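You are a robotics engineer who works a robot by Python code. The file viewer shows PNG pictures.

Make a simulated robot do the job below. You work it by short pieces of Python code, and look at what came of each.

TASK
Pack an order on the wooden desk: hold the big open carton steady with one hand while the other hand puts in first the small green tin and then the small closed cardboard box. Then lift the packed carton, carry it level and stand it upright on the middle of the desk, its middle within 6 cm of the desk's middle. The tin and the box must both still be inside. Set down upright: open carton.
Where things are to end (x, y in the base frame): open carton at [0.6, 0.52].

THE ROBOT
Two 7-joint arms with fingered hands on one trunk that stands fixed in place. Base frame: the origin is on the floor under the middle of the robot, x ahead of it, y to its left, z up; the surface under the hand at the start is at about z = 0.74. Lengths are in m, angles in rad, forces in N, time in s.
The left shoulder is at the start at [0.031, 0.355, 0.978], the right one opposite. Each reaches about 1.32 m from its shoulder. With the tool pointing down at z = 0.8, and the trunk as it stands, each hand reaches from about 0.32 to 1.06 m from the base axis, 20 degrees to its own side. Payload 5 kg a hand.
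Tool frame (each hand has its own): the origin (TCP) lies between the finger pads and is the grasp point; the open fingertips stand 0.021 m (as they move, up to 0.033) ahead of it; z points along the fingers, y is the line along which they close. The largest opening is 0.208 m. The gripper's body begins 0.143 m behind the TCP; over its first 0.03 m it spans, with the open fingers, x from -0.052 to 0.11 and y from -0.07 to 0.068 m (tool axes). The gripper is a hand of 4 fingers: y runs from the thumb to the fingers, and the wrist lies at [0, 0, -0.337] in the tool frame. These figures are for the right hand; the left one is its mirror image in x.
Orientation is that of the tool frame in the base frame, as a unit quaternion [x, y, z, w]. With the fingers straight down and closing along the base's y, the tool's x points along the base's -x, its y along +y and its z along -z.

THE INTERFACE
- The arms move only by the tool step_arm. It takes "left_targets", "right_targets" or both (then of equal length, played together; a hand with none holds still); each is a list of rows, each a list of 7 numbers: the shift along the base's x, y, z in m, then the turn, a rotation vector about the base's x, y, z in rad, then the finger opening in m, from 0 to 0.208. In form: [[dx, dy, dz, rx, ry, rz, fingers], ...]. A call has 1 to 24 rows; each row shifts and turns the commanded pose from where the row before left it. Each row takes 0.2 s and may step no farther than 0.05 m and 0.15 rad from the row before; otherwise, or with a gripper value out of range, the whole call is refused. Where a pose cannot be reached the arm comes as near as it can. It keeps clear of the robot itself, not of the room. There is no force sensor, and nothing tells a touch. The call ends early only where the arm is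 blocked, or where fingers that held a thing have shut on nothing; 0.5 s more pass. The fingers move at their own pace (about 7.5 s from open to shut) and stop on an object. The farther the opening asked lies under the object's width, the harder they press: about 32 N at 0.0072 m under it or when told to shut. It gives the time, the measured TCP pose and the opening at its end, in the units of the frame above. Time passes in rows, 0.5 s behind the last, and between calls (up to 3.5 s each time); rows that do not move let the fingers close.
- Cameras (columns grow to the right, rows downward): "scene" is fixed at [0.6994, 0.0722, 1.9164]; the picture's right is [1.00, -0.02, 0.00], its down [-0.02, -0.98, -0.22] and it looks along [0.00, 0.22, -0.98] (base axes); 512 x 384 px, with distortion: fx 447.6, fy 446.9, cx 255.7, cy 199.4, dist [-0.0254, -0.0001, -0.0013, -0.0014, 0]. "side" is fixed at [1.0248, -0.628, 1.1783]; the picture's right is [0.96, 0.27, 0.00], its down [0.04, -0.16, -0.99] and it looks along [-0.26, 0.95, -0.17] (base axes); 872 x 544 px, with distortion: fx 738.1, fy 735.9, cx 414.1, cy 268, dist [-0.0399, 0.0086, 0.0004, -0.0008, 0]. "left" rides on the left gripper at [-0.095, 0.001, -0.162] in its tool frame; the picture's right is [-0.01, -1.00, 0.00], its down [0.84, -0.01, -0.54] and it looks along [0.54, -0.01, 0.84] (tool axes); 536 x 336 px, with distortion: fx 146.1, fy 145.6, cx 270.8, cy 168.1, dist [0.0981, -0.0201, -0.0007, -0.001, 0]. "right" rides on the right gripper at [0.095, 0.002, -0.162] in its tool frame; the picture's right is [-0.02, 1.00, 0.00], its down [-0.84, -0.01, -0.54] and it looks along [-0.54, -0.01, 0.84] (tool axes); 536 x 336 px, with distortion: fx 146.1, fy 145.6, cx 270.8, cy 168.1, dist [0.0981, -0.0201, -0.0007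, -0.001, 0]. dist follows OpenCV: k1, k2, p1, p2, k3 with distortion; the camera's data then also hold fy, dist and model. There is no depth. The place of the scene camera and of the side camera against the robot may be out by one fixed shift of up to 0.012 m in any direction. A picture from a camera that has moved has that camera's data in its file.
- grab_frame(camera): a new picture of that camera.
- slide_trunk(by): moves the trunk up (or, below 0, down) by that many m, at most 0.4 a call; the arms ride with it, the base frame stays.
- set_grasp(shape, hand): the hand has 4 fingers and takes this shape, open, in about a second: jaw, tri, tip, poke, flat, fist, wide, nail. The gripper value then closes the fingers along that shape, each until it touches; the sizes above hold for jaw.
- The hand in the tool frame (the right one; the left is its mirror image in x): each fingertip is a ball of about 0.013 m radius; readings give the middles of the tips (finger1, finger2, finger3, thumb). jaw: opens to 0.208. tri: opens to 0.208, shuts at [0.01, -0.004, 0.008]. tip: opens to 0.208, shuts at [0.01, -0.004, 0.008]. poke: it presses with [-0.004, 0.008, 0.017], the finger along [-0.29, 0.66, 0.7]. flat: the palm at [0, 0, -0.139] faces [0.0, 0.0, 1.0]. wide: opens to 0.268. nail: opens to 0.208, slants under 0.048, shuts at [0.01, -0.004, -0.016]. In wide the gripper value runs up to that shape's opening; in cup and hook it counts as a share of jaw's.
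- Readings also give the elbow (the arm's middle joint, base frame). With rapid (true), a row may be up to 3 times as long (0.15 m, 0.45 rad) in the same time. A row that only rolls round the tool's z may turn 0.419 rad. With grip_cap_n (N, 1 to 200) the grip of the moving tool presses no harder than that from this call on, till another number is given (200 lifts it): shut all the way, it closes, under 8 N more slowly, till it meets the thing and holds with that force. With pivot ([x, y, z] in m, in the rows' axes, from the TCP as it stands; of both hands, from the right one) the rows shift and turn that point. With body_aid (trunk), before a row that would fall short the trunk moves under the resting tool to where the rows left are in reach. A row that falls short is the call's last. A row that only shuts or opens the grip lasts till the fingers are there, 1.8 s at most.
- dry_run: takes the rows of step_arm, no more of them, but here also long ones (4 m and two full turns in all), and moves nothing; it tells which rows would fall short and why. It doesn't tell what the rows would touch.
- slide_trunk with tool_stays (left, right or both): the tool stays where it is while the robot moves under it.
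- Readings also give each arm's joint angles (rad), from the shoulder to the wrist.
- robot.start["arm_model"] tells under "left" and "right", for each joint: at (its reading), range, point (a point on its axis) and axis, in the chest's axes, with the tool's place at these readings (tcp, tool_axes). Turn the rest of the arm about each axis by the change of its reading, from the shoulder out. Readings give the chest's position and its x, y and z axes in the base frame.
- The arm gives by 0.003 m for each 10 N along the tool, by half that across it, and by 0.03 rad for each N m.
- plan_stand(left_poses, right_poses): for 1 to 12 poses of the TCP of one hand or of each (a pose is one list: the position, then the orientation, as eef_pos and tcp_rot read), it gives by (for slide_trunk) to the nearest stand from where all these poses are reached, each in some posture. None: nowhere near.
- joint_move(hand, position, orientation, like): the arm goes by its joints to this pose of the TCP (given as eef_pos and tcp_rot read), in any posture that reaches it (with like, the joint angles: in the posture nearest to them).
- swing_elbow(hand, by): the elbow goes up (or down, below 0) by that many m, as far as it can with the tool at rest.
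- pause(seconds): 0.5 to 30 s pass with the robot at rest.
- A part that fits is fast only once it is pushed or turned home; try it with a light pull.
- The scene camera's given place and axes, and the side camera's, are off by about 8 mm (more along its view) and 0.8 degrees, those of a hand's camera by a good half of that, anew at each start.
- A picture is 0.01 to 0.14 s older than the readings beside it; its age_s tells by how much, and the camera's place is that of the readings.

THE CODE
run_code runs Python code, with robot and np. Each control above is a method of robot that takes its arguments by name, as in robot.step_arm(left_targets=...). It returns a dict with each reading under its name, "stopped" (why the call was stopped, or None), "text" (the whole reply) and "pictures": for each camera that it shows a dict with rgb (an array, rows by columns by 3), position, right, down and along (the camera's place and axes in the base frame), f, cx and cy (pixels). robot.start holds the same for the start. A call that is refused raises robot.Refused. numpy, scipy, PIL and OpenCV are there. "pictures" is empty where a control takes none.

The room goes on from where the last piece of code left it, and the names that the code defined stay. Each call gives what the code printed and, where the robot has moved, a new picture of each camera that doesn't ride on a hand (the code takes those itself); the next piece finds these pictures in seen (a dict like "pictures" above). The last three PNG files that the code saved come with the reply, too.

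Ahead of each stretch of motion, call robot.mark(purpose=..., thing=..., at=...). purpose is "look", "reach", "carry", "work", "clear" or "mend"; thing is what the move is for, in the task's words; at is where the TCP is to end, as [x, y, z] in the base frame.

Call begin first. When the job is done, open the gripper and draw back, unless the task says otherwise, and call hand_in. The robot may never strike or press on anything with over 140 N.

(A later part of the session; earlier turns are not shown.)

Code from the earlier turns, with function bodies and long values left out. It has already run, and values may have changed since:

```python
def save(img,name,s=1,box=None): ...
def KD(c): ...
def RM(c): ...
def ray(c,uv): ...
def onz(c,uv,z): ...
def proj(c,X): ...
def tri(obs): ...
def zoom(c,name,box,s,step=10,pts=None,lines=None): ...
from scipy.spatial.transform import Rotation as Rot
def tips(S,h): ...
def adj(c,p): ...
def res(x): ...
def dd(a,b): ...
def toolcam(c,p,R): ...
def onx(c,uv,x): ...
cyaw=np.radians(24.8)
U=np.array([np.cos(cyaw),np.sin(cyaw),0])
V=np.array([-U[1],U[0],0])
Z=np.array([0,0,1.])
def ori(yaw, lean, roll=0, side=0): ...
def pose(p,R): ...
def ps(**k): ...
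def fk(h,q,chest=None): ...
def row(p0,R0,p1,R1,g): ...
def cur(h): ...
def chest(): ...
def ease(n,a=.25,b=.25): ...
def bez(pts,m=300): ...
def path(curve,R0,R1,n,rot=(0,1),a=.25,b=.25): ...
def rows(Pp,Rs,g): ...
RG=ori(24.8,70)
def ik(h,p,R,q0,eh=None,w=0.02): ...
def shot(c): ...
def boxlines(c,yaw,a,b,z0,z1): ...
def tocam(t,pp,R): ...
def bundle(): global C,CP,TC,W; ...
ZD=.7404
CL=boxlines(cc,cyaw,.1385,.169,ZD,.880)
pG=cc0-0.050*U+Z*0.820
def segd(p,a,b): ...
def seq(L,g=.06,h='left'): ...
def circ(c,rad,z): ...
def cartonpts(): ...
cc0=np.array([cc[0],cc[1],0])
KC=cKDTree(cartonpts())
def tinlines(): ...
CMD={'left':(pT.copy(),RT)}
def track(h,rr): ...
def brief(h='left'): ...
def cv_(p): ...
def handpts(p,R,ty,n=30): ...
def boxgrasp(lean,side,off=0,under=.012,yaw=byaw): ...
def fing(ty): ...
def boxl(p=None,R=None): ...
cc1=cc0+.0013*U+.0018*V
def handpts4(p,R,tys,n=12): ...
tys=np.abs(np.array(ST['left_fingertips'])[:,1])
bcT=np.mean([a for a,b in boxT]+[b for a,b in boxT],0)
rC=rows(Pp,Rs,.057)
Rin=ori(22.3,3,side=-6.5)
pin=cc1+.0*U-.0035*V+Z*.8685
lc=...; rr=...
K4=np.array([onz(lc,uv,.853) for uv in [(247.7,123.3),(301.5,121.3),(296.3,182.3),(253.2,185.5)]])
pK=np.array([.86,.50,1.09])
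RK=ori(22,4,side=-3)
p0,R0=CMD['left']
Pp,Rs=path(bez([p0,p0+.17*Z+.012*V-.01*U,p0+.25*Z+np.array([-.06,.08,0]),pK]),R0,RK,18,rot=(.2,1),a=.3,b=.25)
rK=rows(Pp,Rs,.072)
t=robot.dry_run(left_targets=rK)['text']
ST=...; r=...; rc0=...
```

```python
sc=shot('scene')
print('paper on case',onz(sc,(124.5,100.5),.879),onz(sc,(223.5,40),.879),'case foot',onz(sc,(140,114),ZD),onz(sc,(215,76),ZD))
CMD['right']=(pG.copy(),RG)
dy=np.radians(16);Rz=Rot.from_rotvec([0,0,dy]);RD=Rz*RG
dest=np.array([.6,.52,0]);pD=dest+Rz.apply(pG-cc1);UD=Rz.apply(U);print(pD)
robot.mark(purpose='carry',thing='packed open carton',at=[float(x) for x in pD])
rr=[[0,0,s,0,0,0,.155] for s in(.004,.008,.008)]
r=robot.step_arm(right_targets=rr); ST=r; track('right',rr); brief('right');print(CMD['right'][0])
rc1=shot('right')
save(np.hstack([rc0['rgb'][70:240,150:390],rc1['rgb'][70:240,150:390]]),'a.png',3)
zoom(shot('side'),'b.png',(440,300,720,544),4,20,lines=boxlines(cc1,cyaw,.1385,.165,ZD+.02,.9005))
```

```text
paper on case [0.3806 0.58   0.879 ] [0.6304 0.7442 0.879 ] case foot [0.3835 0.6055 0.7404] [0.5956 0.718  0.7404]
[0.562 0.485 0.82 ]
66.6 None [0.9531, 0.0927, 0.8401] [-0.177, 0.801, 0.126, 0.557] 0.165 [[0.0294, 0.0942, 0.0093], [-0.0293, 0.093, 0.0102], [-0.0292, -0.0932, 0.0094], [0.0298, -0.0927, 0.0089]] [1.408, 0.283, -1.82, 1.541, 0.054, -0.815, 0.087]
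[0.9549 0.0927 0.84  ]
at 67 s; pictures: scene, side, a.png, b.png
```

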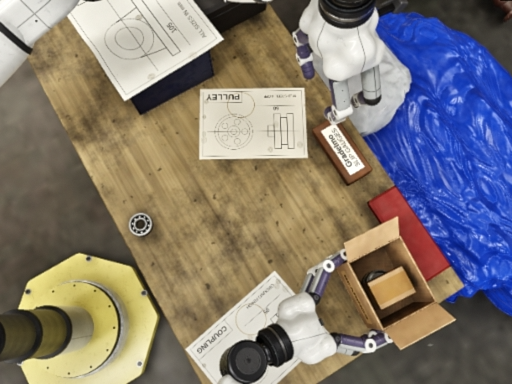

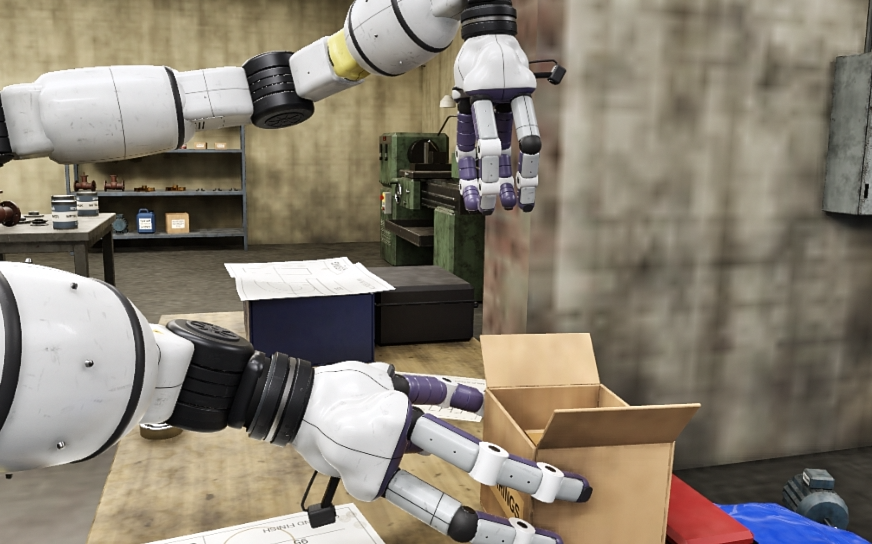

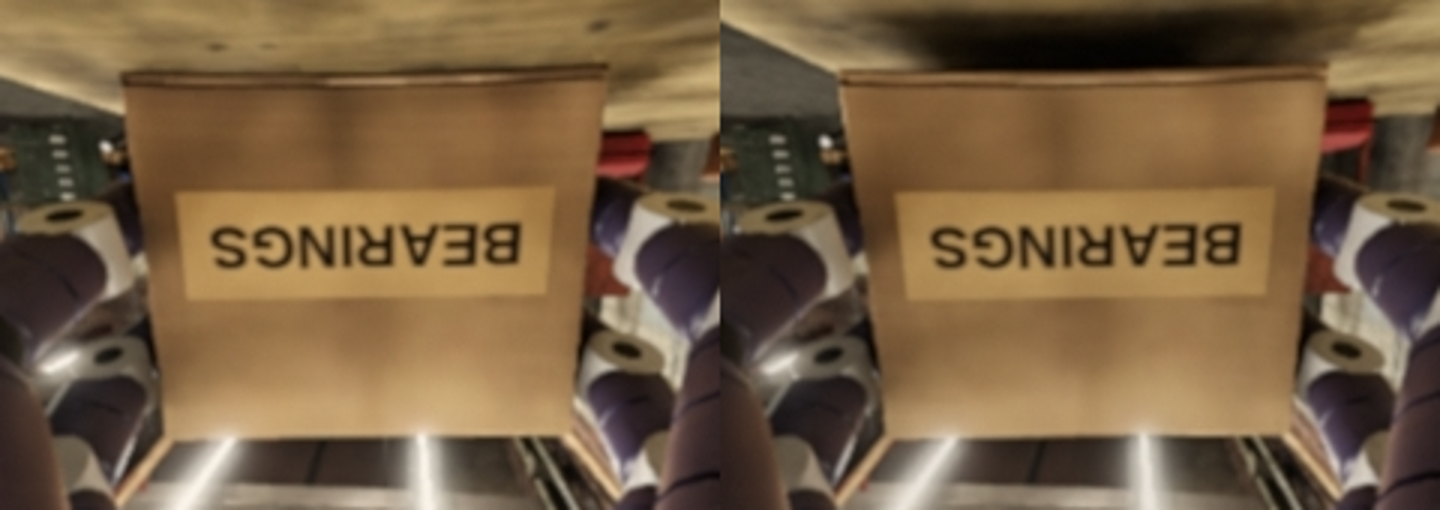

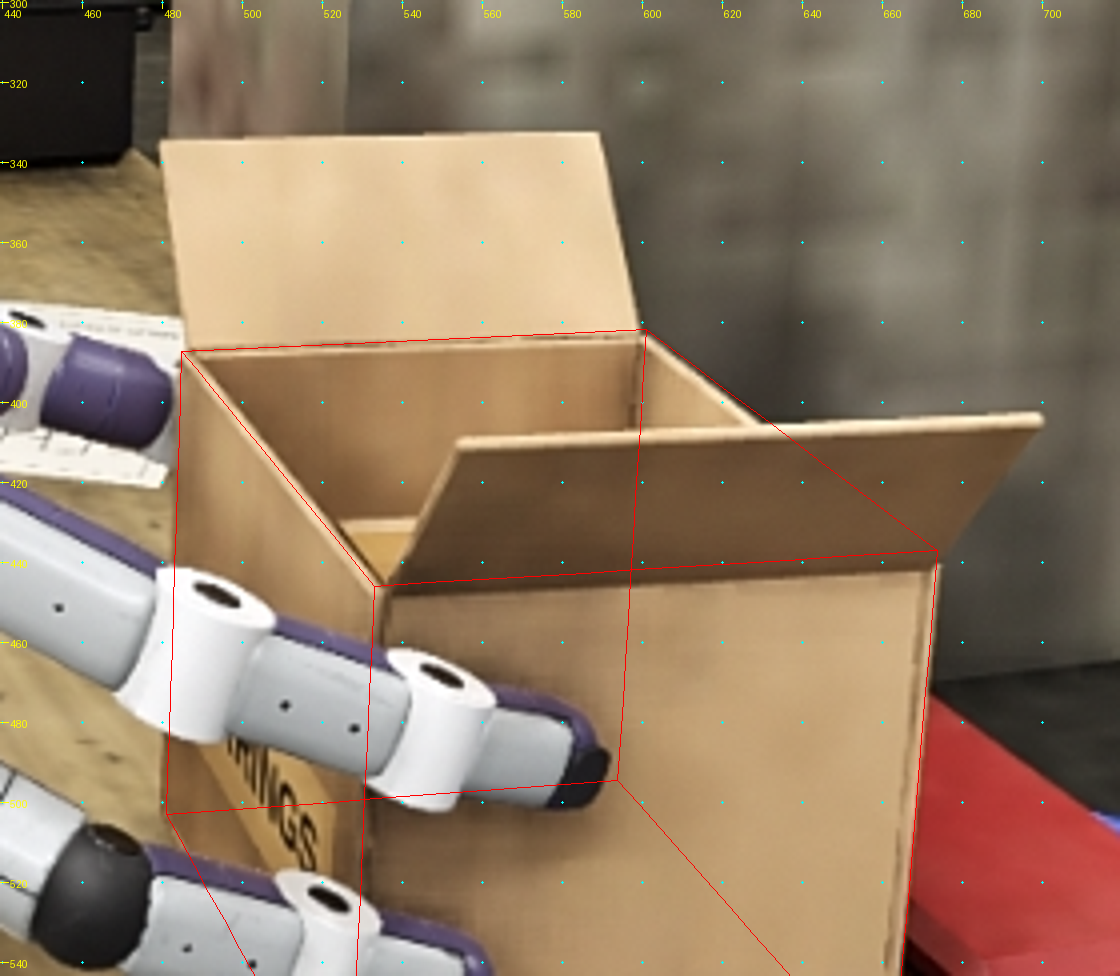

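```python
p0,R0=CMD['right'];pe=pD+.018*Z
Pp,Rs=path(bez([p0,p0+.06*Z,p0+.3*(pe-p0)+.065*Z,pe-.3*(pe-p0)+.065*Z,pe+.06*Z,pe]),R0,RD,24,rot=(.08,.9),a=.25,b=.3)
rr=rows(Pp,Rs,.155);print(Pp[:,2])
t=robot.dry_run(right_targets=rr)['text'];print(t)
print(robot.dry_run(right_targets=[row(p0,R0,pe,RD,.155),[0,0,-.018,0,0,0,.155],[float(x) for x in -.08*UD+.02*Z]+[0,0,0,.2],[.02,-.08,.06,0,0,0,.2]])['text'])
if t.startswith('every row'):
    r=robot.step_arm(right_targets=rr); ST=r; track('right',rr); print(r['text']);print(CMD['right'][0])
    DL=boxlines(dest,cyaw+dy,.1385,.165,ZD+.018,.8985)
    zoom(shot('scene'),'a.png',(100,30,310,240),5,20,lines=DL)
    zoom(shot('left'),'b.png',(170,90,370,260),5,20,lines=DL)
    save(np.hstack([rc0['rgb'][40:240,150:390],shot('right')['rgb'][40:240,150:390]]),'c.png',3)
```

```text
rows 24 max step 0.0309 0.018
[0.84   0.8471 0.8577 0.8683 0.877  0.8839 0.889  0.8926 0.895  0.8967 0.8978 0.8983 0.8983 0.8979 0.8969 0.8954 0.8931 0.89   0.8856 0.8799 0.8729 0.8644
 0.8545 0.8447 0.838 ]
every row is in reach
right fingertips at the last pose, as now bent (base frame): [[0.499, 0.556, 0.807], [0.514, 0.568, 0.861], [0.636, 0.428, 0.861], [0.62, 0.414, 0.806]]
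every row is in reach
right fingertips at the last pose, as now bent (base frame): [[0.458, 0.424, 0.869], [0.474, 0.436, 0.923], [0.596, 0.296, 0.923], [0.58, 0.282, 0.868]]
clock: 71.8
left_eef_pos: [0.8607, 0.5003, 1.0897]
left_tcp_rot: [-0.194, 0.98, -0.02, 0.039]
left_gripper_width: 0.0723
left_shape: jaw
left_fingertips: [[-0.0289, 0.0485, 0.0087], [0.0288, 0.0491, 0.0078], [0.0283, -0.0489, 0.0079], [-0.0306, -0.0478, 0.008]]
left_joint angles: [1.738, 0.728, -1.353, 1.168, -1.6, 1.838, -0.733]
left_elbow: [0.4188, 0.6668, 1.2638]
right_eef_pos: [0.5618, 0.4864, 0.8367]
right_tcp_rot: [-0.287, 0.767, 0.201, 0.538]
right_gripper_width: 0.1649
right_shape: jaw
right_fingertips: [[0.0292, 0.0928, 0.0106], [-0.0293, 0.093, 0.0102], [-0.0292, -0.0932, 0.0094], [0.0298, -0.0927, 0.0089]]
right_joint angles: [1.211, -0.302, -1.798, 1.592, -0.012, -1.22, -0.017]
right_elbow: [0.4636, -0.1694, 1.0147]
right joints allow a turn about the tool's z of: [1.396, 0.0]
trunk travel left (down, up): [-0.566, 0.055]
chest position: [-0.0, 0.0008, 1.1884]
chest axes: [[1.0, 0.0, -0.0014], [0.0, 1.0, -0.0003], [0.0014, 0.0003, 1.0]]
[0.562 0.485 0.838]
at 72 s; pictures: scene, side, a.png, b.png, c.png
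```

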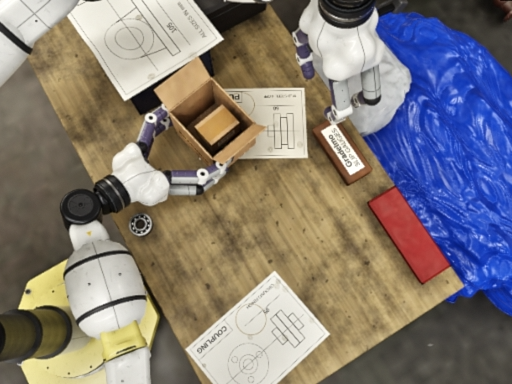

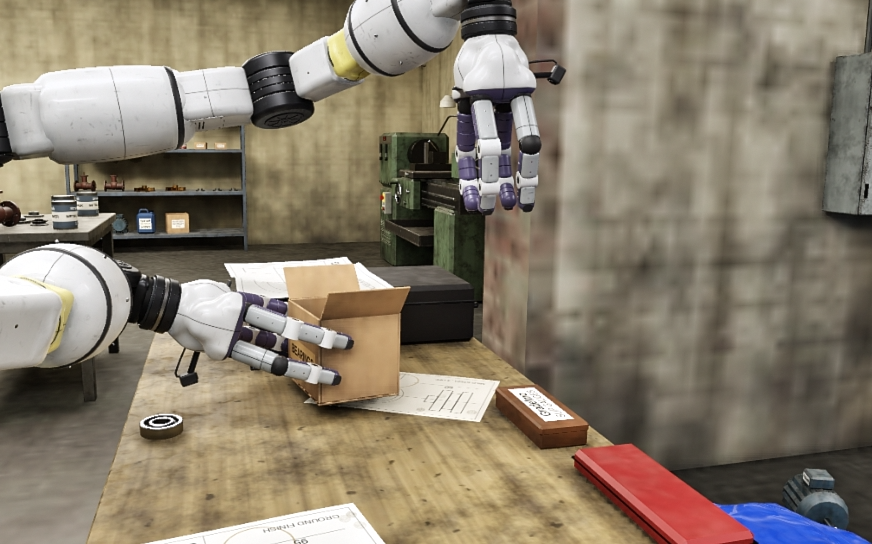

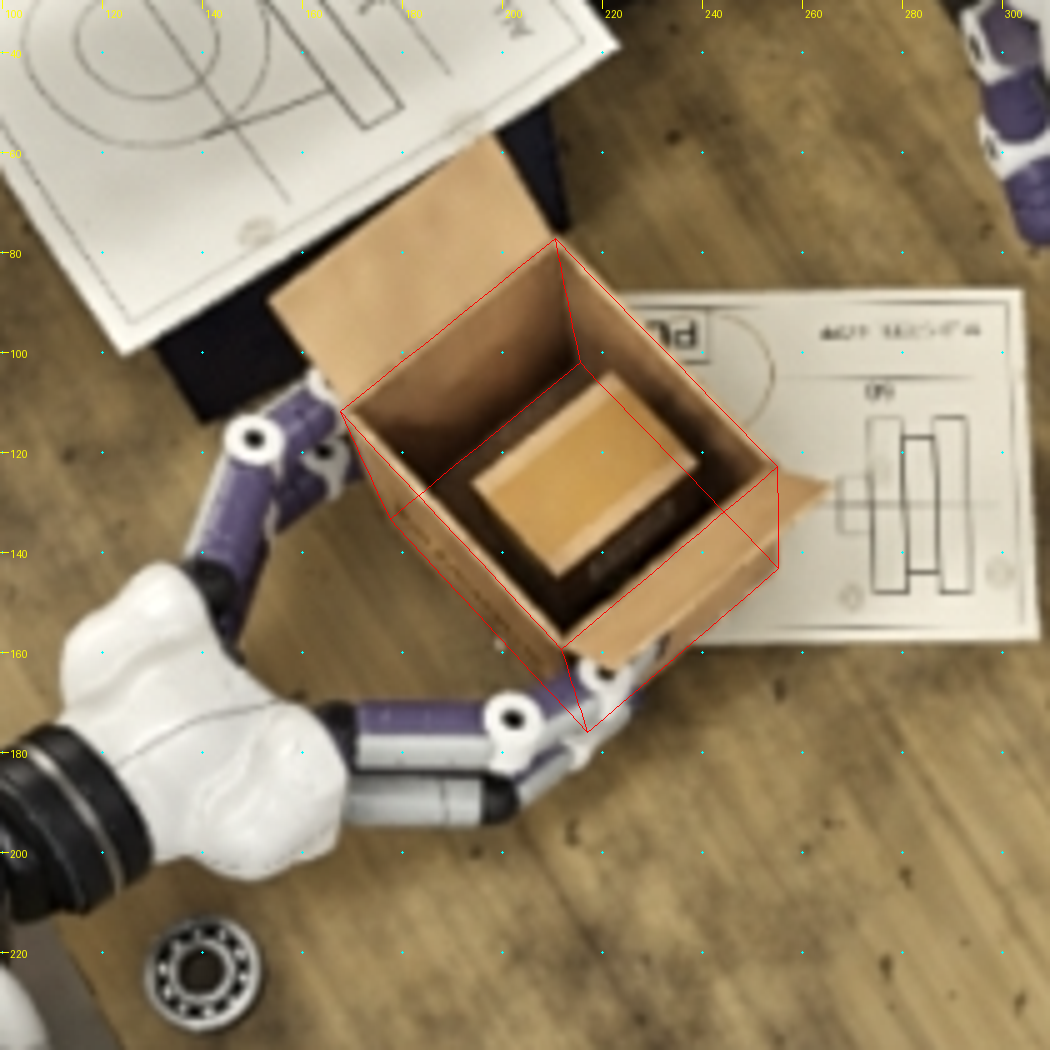

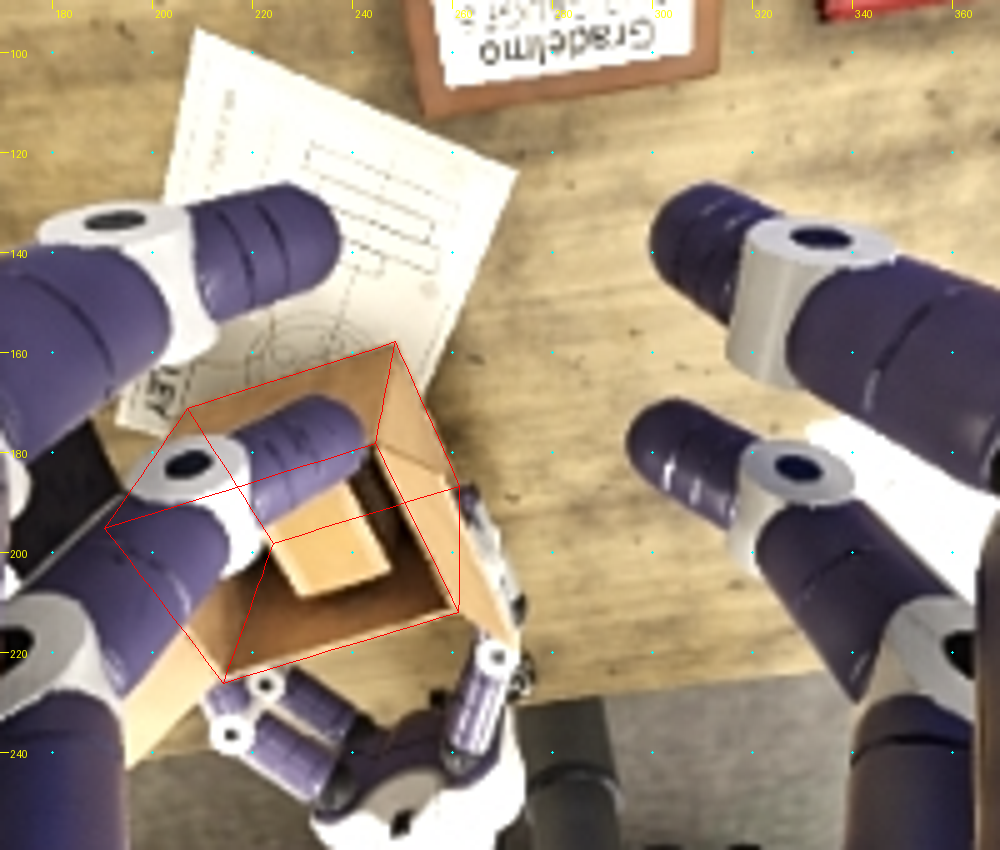

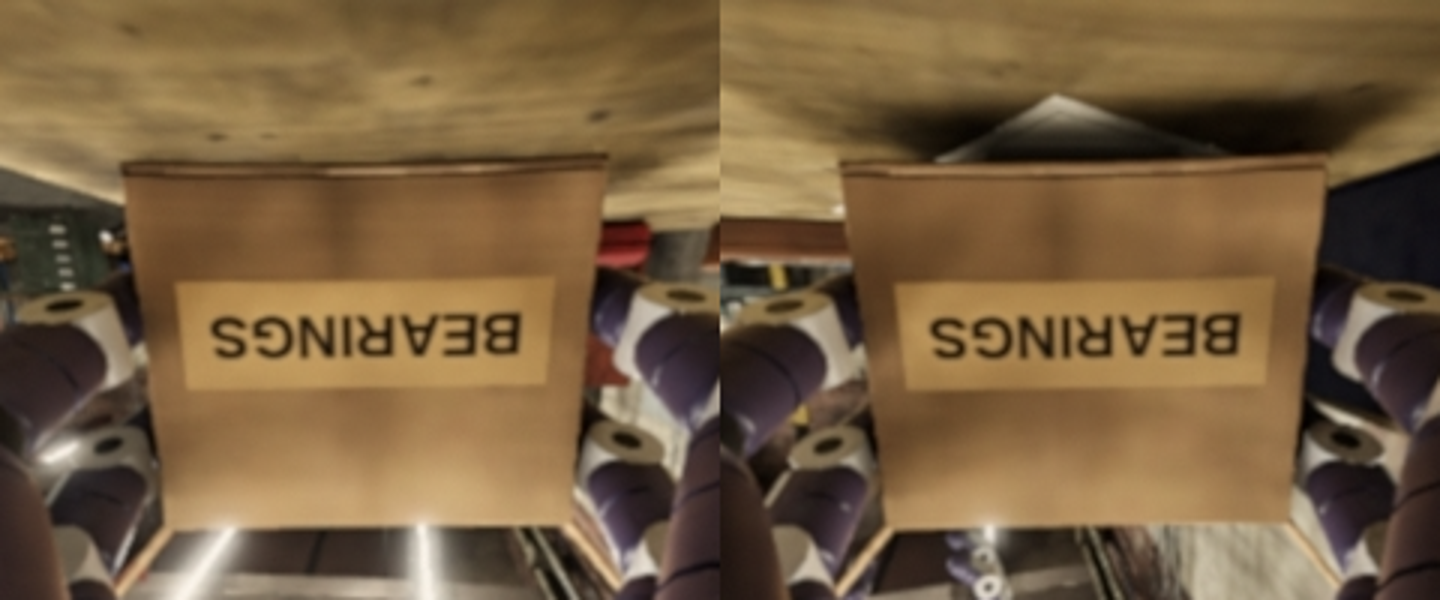

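```python
rr=[[0,0,-s,0,0,0,.155] for s in(.006,.006,.004,.002)]
r=robot.step_arm(right_targets=rr); ST=r; track('right',rr); brief('right');print(CMD['right'][0])
p0,R0=CMD['right'];pR=p0-.13*UD+np.array([.05,-.07,.10])
if r['stopped'] is None:
    robot.mark(purpose='clear',thing='packed open carton',at=[float(x) for x in pR])
    r=robot.step_arm(right_targets=[[0]*6+[.204]]); ST=r; brief('right')
Pp,Rs=path(bez([p0,p0-.08*UD+.012*Z,p0-.13*UD+.04*Z,pR]),R0,R0,12,a=.3,b=.3)
rRet=rows(Pp,Rs,.204)
toC=lambda Q:cc0+Rz.inv().apply(Q-dest)
print([float(round(KC.query(toC(handpts(p,R,.115)))[0].min()-.019,3)) for p,R in zip(Pp,Rs)])
print((Pp+Rs.apply([.11,0,-.173])))
print(robot.dry_run(right_targets=rRet)['text'])
DL=boxlines(dest,cyaw+dy,.1385,.169,ZD,.8805)
zoom(shot('scene'),'a.png',(100,30,310,240),5,20,lines=DL)
```

```text
73.8 None [0.5611, 0.4859, 0.8185] [-0.286, 0.765, 0.203, 0.54] 0.1649 [[0.0292, 0.0928, 0.0106], [-0.0293, 0.093, 0.0102], [-0.0292, -0.0932, 0.0094], [0.0298, -0.0927, 0.0089]] [1.187, -0.3, -1.819, 1.573, -0.047, -1.204, 0.0]
[0.562 0.485 0.82 ]
75.1 None [0.5599, 0.4853, 0.8189] [-0.286, 0.767, 0.203, 0.537] 0.2047 [[0.0288, 0.1151, 0.0088], [-0.029, 0.1151, 0.0085], [-0.0293, -0.1152, 0.0092], [0.0292, -0.1148, 0.0079]] [1.187, -0.3, -1.815, 1.573, -0.042, -1.203, -0.002]
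rows 12 max step 0.023 0.0
[0.007, 0.009, 0.01, 0.012, 0.021, 0.036, 0.049, 0.063, 0.077, 0.089, 0.098, 0.103, 0.105]
[[0.4104 0.3542 0.7758]
 [0.4054 0.3499 0.7768]
 [0.3958 0.3415 0.7792]
 [0.3817 0.3288 0.7834]
 [0.366  0.3134 0.7901]
 [0.3526 0.297  0.7991]
 [0.3431 0.2795 0.8105]
 [0.339  0.2614 0.824 ]
 [0.3404 0.2435 0.8383]
 [0.3461 0.2264 0.8526]
 [0.3532 0.2127 0.8643]
 [0.3589 0.2038 0.872 ]
 [0.362  0.1993 0.8758]]
every row is in reach
right fingertips at the last pose, as now bent (base frame): [[0.436, 0.416, 0.889], [0.451, 0.429, 0.943], [0.602, 0.255, 0.943], [0.586, 0.242, 0.889]]
at 75 s; pictures: scene, side, a.png
```

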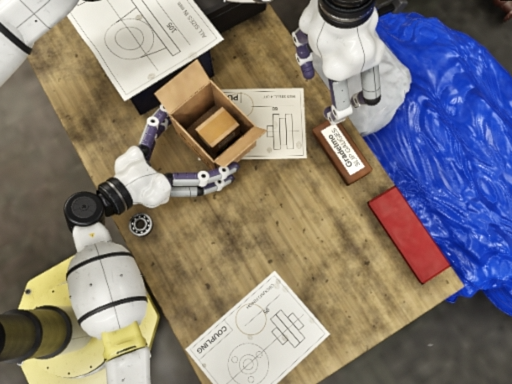

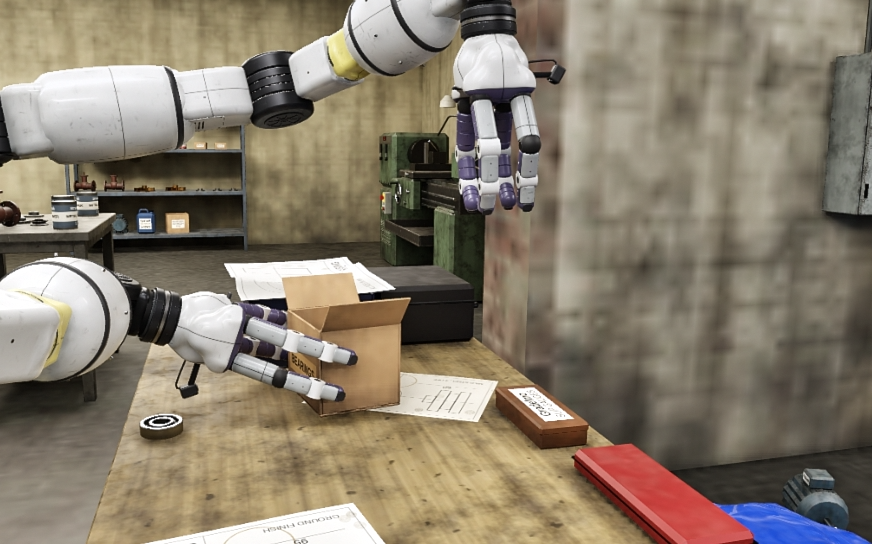

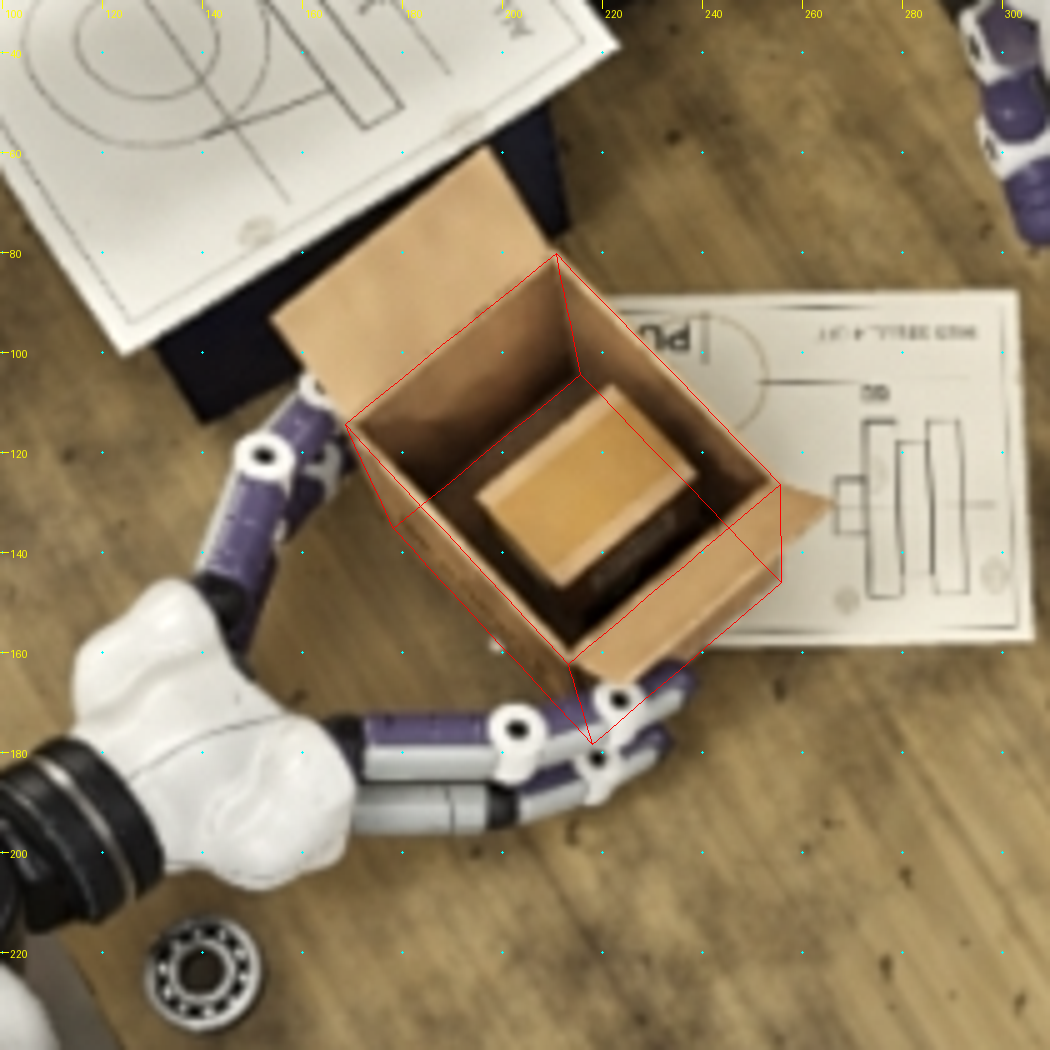

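```python
r=robot.step_arm(right_targets=rRet); ST=r; track('right',rRet); brief('right')
sc=shot('scene');sd=shot('side')
zoom(sc,'a.png',(130,45,280,195),7,10)
zoom(sd,'b.png',(250,255,440,430),6,10,lines=DL)
zoom(shot('right'),'c.png',(200,60,440,230),5,20,lines=DL)
print('rim middle',np.mean([onz(sc,uv,.8805) for uv in [(168.5,114),(210.8,80),(255.7,126.3),(213.3,162)]],0))
```

```text
77.8 None [0.5123, 0.3289, 0.9209] [-0.287, 0.767, 0.204, 0.536] 0.2046 [[0.0288, 0.1151, 0.0088], [-0.029, 0.1151, 0.0085], [-0.0293, -0.1152, 0.0092], [0.0308, -0.1135, 0.0077]] [1.293, -0.054, -1.737, 2.082, 0.038, -1.447, -0.049]
rim middle [0.6001 0.5206 0.8805]
at 78 s; pictures: scene, side, a.png, b.png, c.png
```

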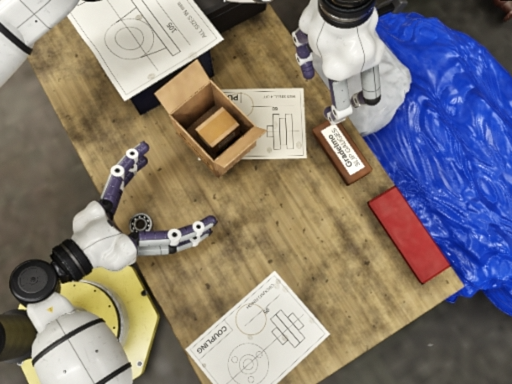

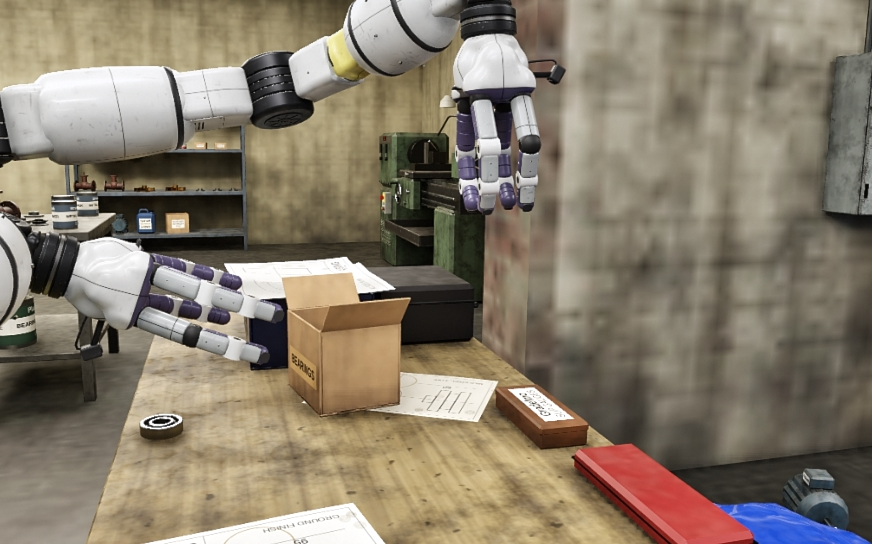

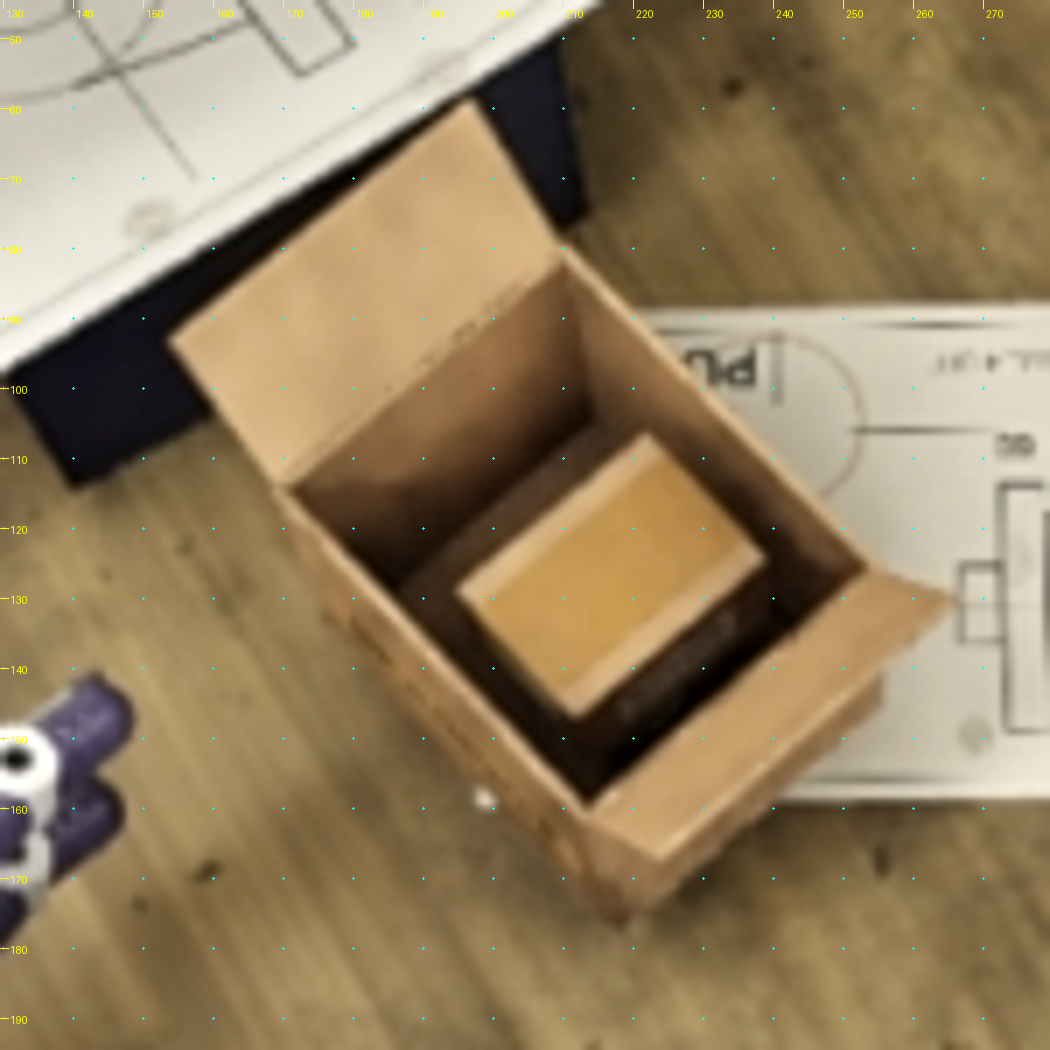

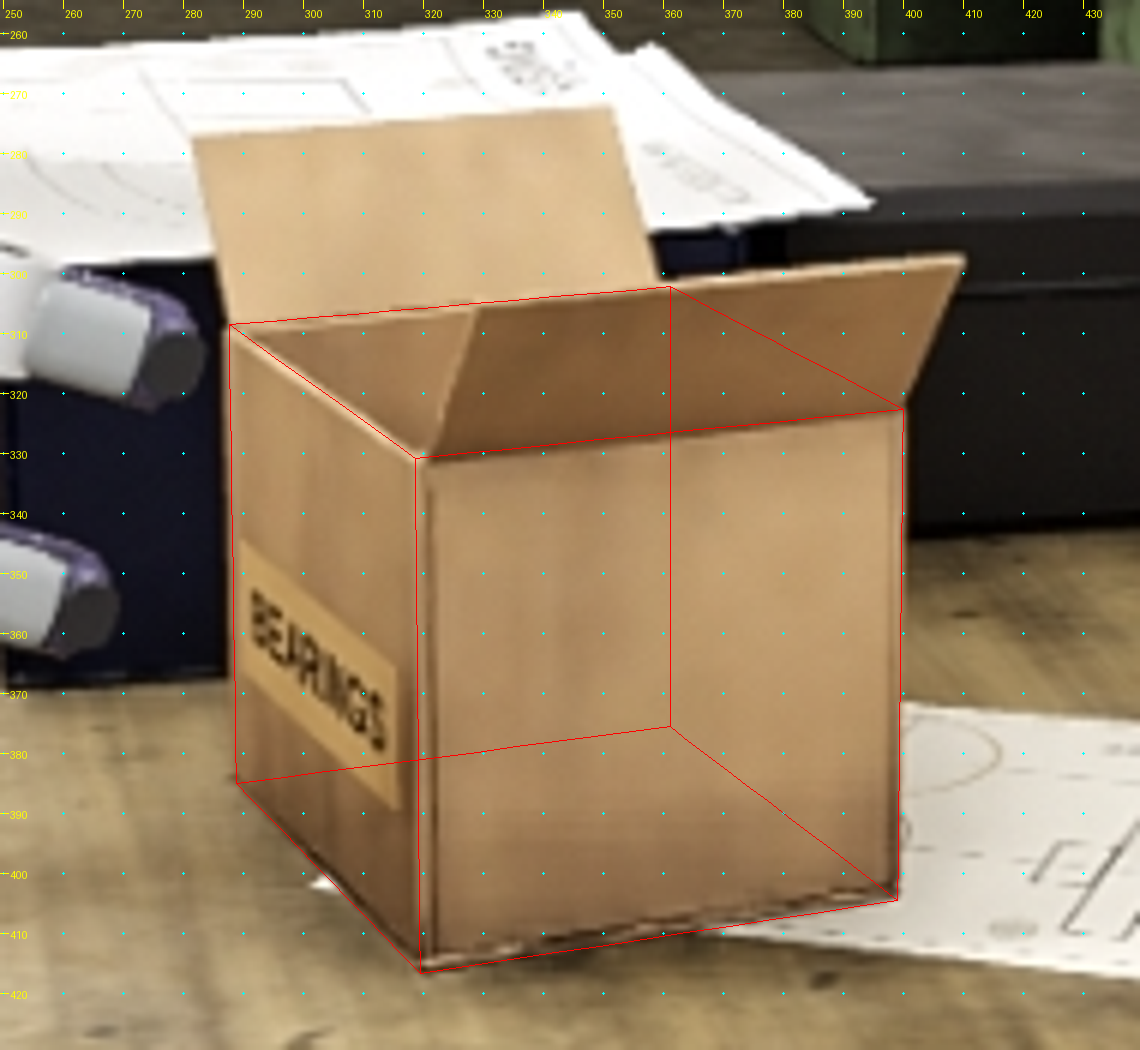

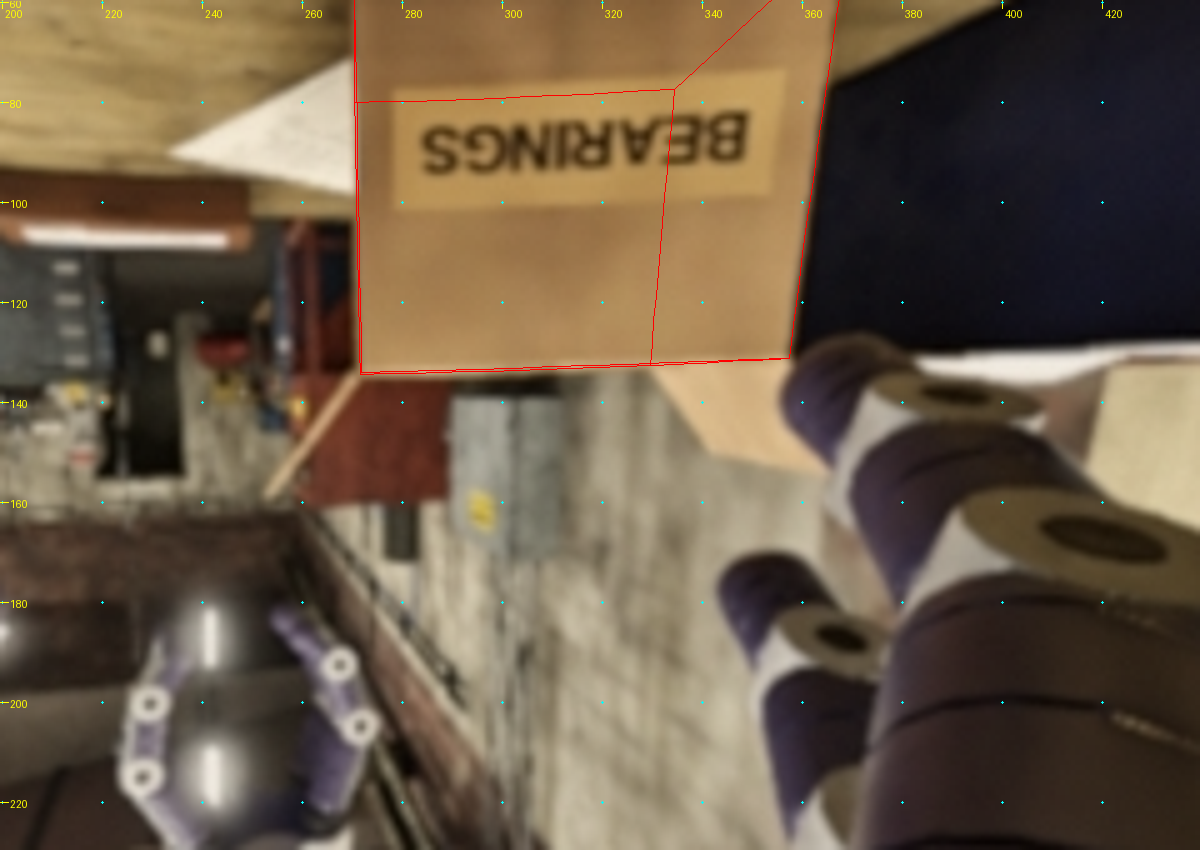

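Request:
hand_in()

```text
Handed in.
```

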